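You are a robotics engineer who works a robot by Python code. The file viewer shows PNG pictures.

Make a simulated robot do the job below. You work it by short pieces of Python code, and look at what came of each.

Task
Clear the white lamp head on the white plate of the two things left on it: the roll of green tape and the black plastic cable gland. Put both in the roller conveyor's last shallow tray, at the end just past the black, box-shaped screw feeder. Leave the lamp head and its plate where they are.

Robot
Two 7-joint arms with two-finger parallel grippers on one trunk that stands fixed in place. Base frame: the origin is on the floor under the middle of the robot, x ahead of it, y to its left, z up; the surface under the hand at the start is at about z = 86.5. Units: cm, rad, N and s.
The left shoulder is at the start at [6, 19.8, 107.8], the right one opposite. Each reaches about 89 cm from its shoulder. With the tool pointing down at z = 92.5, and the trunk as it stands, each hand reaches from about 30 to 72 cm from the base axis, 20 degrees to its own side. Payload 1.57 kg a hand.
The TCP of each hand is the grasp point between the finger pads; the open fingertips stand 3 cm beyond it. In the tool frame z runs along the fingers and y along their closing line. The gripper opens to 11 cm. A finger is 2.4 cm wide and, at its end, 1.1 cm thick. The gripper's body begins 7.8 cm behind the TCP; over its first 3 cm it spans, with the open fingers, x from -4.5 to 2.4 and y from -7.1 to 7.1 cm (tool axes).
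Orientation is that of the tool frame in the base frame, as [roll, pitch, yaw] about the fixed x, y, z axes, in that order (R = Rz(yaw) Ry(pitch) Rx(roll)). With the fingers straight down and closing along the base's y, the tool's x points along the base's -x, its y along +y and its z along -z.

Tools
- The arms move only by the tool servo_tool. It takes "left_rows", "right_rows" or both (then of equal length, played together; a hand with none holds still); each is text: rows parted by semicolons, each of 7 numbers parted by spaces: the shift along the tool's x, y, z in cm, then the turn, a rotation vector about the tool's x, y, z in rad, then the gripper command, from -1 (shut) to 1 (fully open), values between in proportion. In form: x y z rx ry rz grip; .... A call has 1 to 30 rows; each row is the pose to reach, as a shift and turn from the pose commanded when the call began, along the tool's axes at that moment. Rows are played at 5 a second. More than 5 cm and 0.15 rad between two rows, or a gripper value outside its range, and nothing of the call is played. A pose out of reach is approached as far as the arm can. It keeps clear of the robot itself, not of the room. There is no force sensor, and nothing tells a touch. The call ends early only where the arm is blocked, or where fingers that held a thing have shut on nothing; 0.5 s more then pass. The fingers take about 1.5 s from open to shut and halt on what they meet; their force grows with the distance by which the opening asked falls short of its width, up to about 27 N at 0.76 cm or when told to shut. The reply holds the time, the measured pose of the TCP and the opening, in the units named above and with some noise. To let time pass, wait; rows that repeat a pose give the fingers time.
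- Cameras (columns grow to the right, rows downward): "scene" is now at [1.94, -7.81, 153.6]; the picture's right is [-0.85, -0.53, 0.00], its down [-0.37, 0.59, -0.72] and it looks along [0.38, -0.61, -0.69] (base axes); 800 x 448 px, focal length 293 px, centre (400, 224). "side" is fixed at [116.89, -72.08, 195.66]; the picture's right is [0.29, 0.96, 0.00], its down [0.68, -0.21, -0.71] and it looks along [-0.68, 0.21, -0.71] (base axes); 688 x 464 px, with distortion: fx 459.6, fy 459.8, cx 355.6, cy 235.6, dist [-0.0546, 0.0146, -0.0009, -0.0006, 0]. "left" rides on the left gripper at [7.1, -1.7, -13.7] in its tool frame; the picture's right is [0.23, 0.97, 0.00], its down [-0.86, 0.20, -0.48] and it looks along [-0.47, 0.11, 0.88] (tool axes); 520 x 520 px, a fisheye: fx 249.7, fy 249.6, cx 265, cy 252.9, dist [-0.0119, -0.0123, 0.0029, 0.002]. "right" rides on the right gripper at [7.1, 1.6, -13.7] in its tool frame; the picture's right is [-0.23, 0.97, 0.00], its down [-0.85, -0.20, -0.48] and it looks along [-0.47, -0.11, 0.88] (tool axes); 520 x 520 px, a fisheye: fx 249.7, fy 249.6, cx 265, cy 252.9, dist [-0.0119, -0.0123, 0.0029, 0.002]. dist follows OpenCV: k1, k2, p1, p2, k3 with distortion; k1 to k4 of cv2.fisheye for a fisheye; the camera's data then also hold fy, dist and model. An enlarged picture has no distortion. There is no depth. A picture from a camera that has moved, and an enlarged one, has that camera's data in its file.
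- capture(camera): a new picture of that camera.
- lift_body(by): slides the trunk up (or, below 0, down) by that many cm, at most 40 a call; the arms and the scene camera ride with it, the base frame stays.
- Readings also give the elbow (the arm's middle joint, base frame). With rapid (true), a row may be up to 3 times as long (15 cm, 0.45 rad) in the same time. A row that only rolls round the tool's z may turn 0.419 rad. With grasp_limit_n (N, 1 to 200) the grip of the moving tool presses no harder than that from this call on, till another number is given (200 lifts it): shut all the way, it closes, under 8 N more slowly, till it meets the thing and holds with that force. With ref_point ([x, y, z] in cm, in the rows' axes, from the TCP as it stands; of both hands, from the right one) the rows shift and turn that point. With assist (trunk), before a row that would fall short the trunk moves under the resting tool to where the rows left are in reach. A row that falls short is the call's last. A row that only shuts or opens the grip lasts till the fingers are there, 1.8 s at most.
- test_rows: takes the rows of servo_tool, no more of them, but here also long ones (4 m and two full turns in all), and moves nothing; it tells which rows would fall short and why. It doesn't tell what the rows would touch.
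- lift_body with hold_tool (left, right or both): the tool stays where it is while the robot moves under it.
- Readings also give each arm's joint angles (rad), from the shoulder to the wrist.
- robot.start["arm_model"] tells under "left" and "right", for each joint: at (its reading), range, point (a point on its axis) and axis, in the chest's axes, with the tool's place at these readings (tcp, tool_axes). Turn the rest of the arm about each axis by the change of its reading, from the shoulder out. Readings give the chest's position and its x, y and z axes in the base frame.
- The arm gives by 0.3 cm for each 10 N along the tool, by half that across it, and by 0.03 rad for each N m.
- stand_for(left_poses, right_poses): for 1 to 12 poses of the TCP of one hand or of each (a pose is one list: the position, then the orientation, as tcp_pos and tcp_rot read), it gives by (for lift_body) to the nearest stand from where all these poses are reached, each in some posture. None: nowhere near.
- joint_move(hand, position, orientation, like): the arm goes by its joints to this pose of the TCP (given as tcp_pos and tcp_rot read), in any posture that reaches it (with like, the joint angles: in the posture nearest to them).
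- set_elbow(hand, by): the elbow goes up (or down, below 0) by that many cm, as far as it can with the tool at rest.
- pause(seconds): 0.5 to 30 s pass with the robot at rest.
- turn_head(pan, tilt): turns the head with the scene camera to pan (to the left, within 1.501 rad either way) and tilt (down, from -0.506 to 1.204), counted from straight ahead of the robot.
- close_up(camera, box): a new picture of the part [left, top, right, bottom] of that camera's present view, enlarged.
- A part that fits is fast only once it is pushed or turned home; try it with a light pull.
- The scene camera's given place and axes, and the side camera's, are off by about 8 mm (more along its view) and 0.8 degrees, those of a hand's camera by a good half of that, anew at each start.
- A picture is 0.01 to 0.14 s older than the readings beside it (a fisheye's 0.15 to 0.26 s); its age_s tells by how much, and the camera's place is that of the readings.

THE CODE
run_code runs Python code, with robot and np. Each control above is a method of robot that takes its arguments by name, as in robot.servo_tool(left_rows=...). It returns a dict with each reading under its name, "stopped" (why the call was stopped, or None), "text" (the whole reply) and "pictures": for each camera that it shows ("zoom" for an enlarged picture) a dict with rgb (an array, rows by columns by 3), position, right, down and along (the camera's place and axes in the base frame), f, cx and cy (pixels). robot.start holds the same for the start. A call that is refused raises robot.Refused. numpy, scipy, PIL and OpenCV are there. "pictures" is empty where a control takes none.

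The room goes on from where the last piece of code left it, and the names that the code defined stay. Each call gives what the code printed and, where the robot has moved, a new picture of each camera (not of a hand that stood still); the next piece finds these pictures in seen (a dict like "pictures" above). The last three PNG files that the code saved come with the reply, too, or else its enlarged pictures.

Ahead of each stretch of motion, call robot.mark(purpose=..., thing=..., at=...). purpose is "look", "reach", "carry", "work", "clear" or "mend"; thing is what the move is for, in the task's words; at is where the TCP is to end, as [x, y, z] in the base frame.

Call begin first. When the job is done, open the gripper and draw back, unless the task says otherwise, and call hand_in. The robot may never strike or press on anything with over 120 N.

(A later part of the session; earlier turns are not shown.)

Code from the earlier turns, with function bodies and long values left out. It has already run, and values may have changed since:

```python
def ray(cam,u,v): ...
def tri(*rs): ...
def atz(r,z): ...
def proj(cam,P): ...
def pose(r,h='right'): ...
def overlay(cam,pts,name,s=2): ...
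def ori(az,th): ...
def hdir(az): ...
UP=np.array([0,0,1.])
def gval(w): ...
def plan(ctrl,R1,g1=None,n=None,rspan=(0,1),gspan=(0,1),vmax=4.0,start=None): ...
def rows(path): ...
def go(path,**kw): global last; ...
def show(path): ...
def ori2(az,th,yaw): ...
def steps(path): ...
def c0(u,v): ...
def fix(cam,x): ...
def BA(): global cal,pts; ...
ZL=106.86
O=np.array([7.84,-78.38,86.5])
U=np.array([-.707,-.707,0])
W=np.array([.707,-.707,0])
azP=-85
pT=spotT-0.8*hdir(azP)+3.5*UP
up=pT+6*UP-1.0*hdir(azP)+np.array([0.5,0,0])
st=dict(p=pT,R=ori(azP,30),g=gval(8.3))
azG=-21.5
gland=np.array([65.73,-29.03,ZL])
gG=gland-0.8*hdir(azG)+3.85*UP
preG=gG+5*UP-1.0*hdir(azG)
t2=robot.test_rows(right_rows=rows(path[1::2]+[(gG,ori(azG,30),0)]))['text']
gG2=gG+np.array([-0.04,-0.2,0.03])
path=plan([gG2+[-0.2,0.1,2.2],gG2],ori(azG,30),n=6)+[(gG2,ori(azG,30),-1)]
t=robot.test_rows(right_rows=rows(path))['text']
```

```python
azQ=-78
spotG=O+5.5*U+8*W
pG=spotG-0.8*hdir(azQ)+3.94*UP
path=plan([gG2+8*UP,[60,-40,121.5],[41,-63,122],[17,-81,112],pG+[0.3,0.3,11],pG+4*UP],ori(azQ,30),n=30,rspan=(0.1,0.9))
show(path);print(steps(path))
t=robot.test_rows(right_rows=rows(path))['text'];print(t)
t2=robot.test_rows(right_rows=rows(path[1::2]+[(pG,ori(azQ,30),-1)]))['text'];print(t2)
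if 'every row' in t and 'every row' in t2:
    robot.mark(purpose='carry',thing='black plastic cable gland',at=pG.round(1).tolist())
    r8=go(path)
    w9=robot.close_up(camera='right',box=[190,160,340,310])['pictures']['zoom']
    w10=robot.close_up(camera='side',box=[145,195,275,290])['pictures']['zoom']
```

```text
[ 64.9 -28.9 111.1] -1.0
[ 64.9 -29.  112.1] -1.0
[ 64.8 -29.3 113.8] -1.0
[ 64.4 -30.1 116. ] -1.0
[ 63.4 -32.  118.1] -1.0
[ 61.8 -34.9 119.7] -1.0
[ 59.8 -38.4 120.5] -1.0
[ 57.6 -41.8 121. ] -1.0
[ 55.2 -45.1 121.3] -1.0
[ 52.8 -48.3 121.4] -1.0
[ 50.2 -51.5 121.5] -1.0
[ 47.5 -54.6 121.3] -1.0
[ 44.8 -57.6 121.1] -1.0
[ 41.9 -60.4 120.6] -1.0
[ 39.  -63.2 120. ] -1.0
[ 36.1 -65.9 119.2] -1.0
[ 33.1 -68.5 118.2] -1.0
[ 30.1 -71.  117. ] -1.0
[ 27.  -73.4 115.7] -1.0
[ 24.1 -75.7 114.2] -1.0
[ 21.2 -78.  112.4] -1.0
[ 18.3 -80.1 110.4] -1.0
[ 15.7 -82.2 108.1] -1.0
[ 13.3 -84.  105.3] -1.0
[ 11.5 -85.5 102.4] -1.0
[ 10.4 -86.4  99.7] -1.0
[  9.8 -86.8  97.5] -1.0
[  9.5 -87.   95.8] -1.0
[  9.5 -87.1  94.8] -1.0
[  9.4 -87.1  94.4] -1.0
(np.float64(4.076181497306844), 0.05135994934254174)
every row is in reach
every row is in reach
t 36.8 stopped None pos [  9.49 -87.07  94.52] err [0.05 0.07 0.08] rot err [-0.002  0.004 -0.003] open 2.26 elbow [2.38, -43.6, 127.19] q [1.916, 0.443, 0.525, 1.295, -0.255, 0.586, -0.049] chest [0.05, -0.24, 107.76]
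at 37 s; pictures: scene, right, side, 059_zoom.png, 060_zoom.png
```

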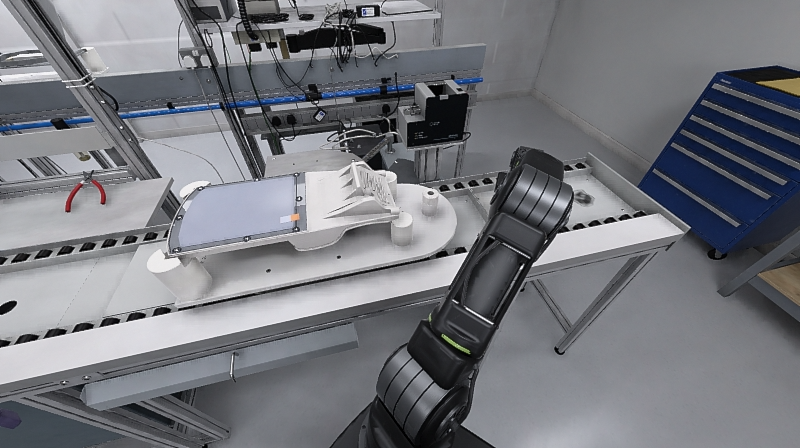

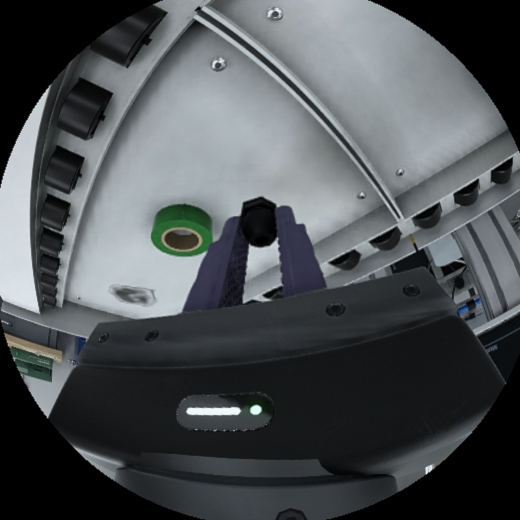

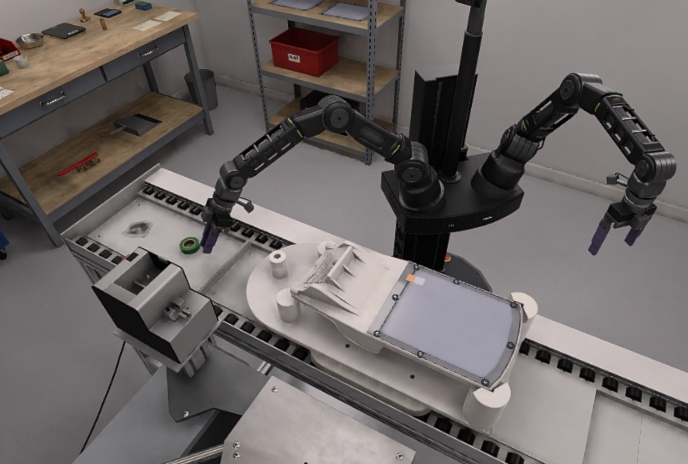

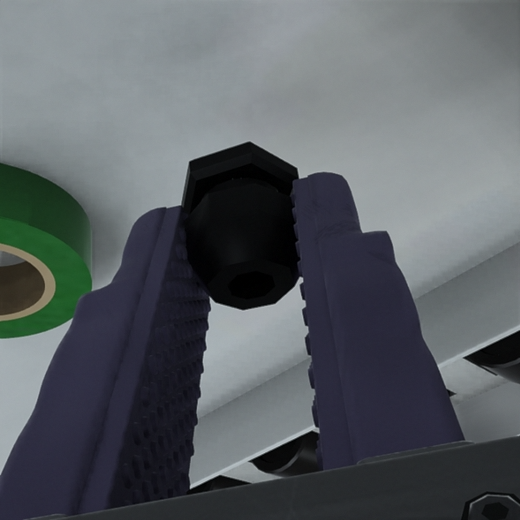

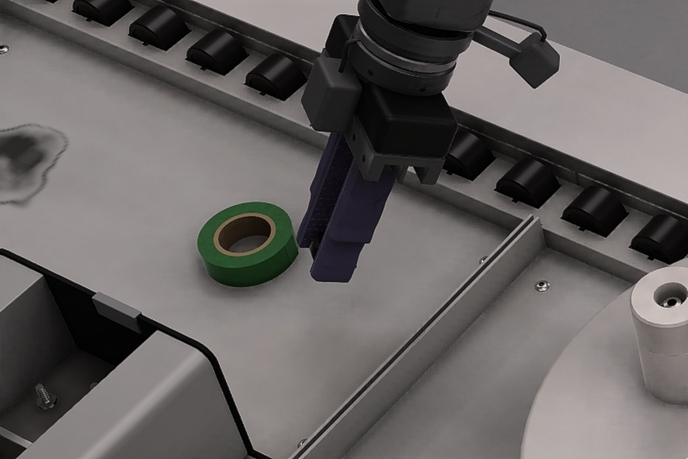

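```python
pG2=pG-0.06*UP
down=plan([pG2],ori(azQ,30),n=6)
end=pG2+18*UP-9*hdir(azQ)
st=dict(p=pG2,R=ori(azQ,30),g=gval(4.6))
away=[(pG2,ori(azQ,30),gval(4.6))]+plan([pG2+8*UP-1*hdir(azQ),end],ori(azQ,30),1.0,n=9,gspan=(0.4,1),start=st)
t=robot.test_rows(right_rows=rows(down+away))['text'];print(t)
if 'every row' in t:
    robot.mark(purpose='carry',thing='black plastic cable gland',at=pG2.round(1).tolist())
    r9=go(down)
    if r9['stopped'] is None:
        robot.mark(purpose='clear',thing='black plastic cable gland',at=end.round(1).tolist())
        r10=go(away)
    v1=robot.close_up(camera='side',box=[145,195,275,290])['pictures']['zoom']
    v2=robot.close_up(camera='side',box=[230,220,560,450])['pictures']['zoom']
    v3=robot.close_up(camera='right',box=[160,90,320,230])['pictures']['zoom']
```

```text
every row is in reach
t 38.5 stopped None pos [  9.54 -87.08  90.38] err [0.1  0.06 0.  ] rot err [-0.002  0.004 -0.003] open 2.26 elbow [2.3, -44.82, 126.07] q [1.883, 0.501, 0.485, 1.321, -0.281, 0.503, -0.031] chest [0.05, -0.24, 107.76]
t 41.5 stopped None pos [  7.68 -78.23 108.55] err [0.11 0.11 0.17] rot err [-0.001 -0.003 -0.003] open 11.01 elbow [5.95, -33.08, 135.83] q [1.944, -0.026, 0.335, 1.538, 0.202, 0.775, -0.34] chest [0.05, -0.2, 107.75]
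at 42 s; pictures: scene, right, side, 065_zoom.png, 066_zoom.png, 067_zoom.png
```

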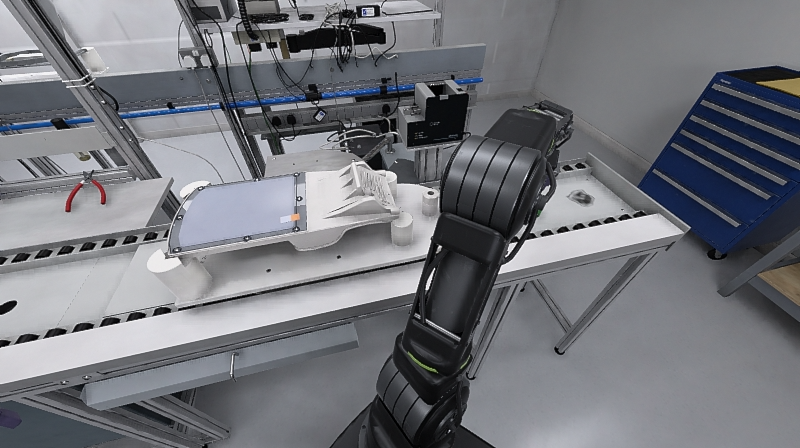

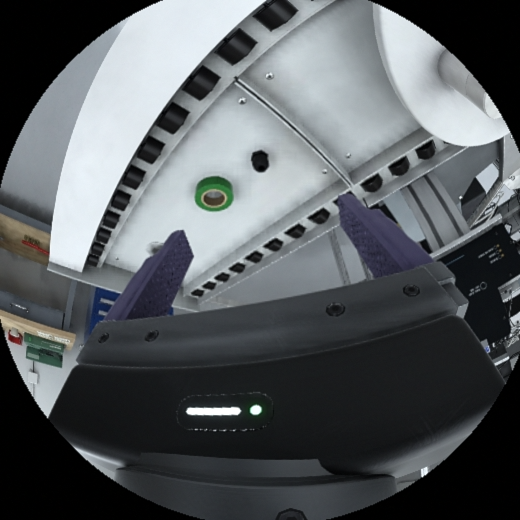

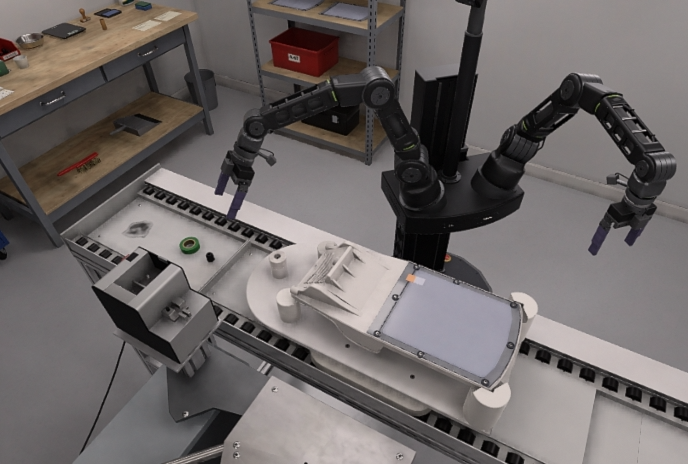

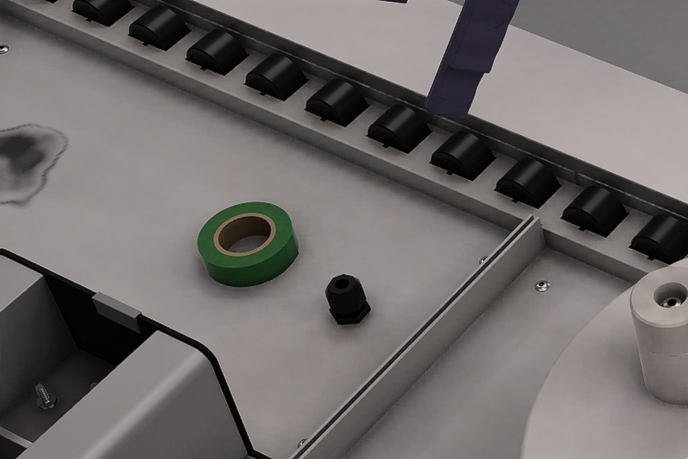

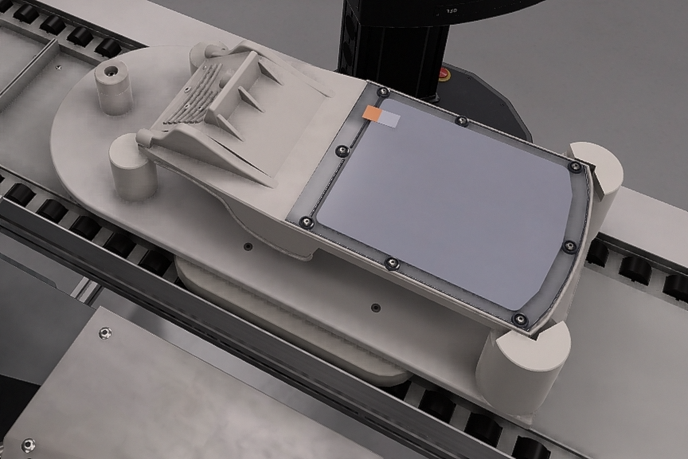

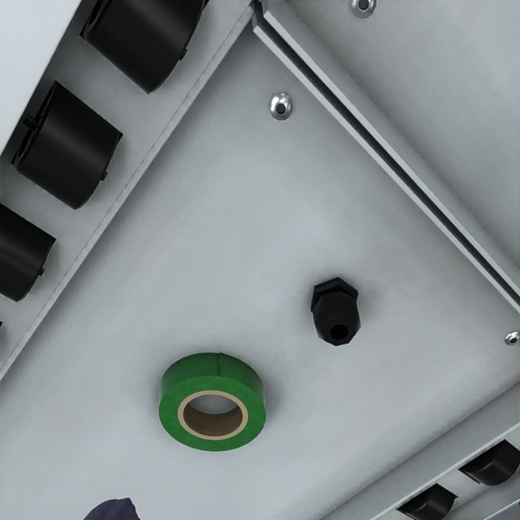

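Request:
hand_in()

```text
Handed in.
```

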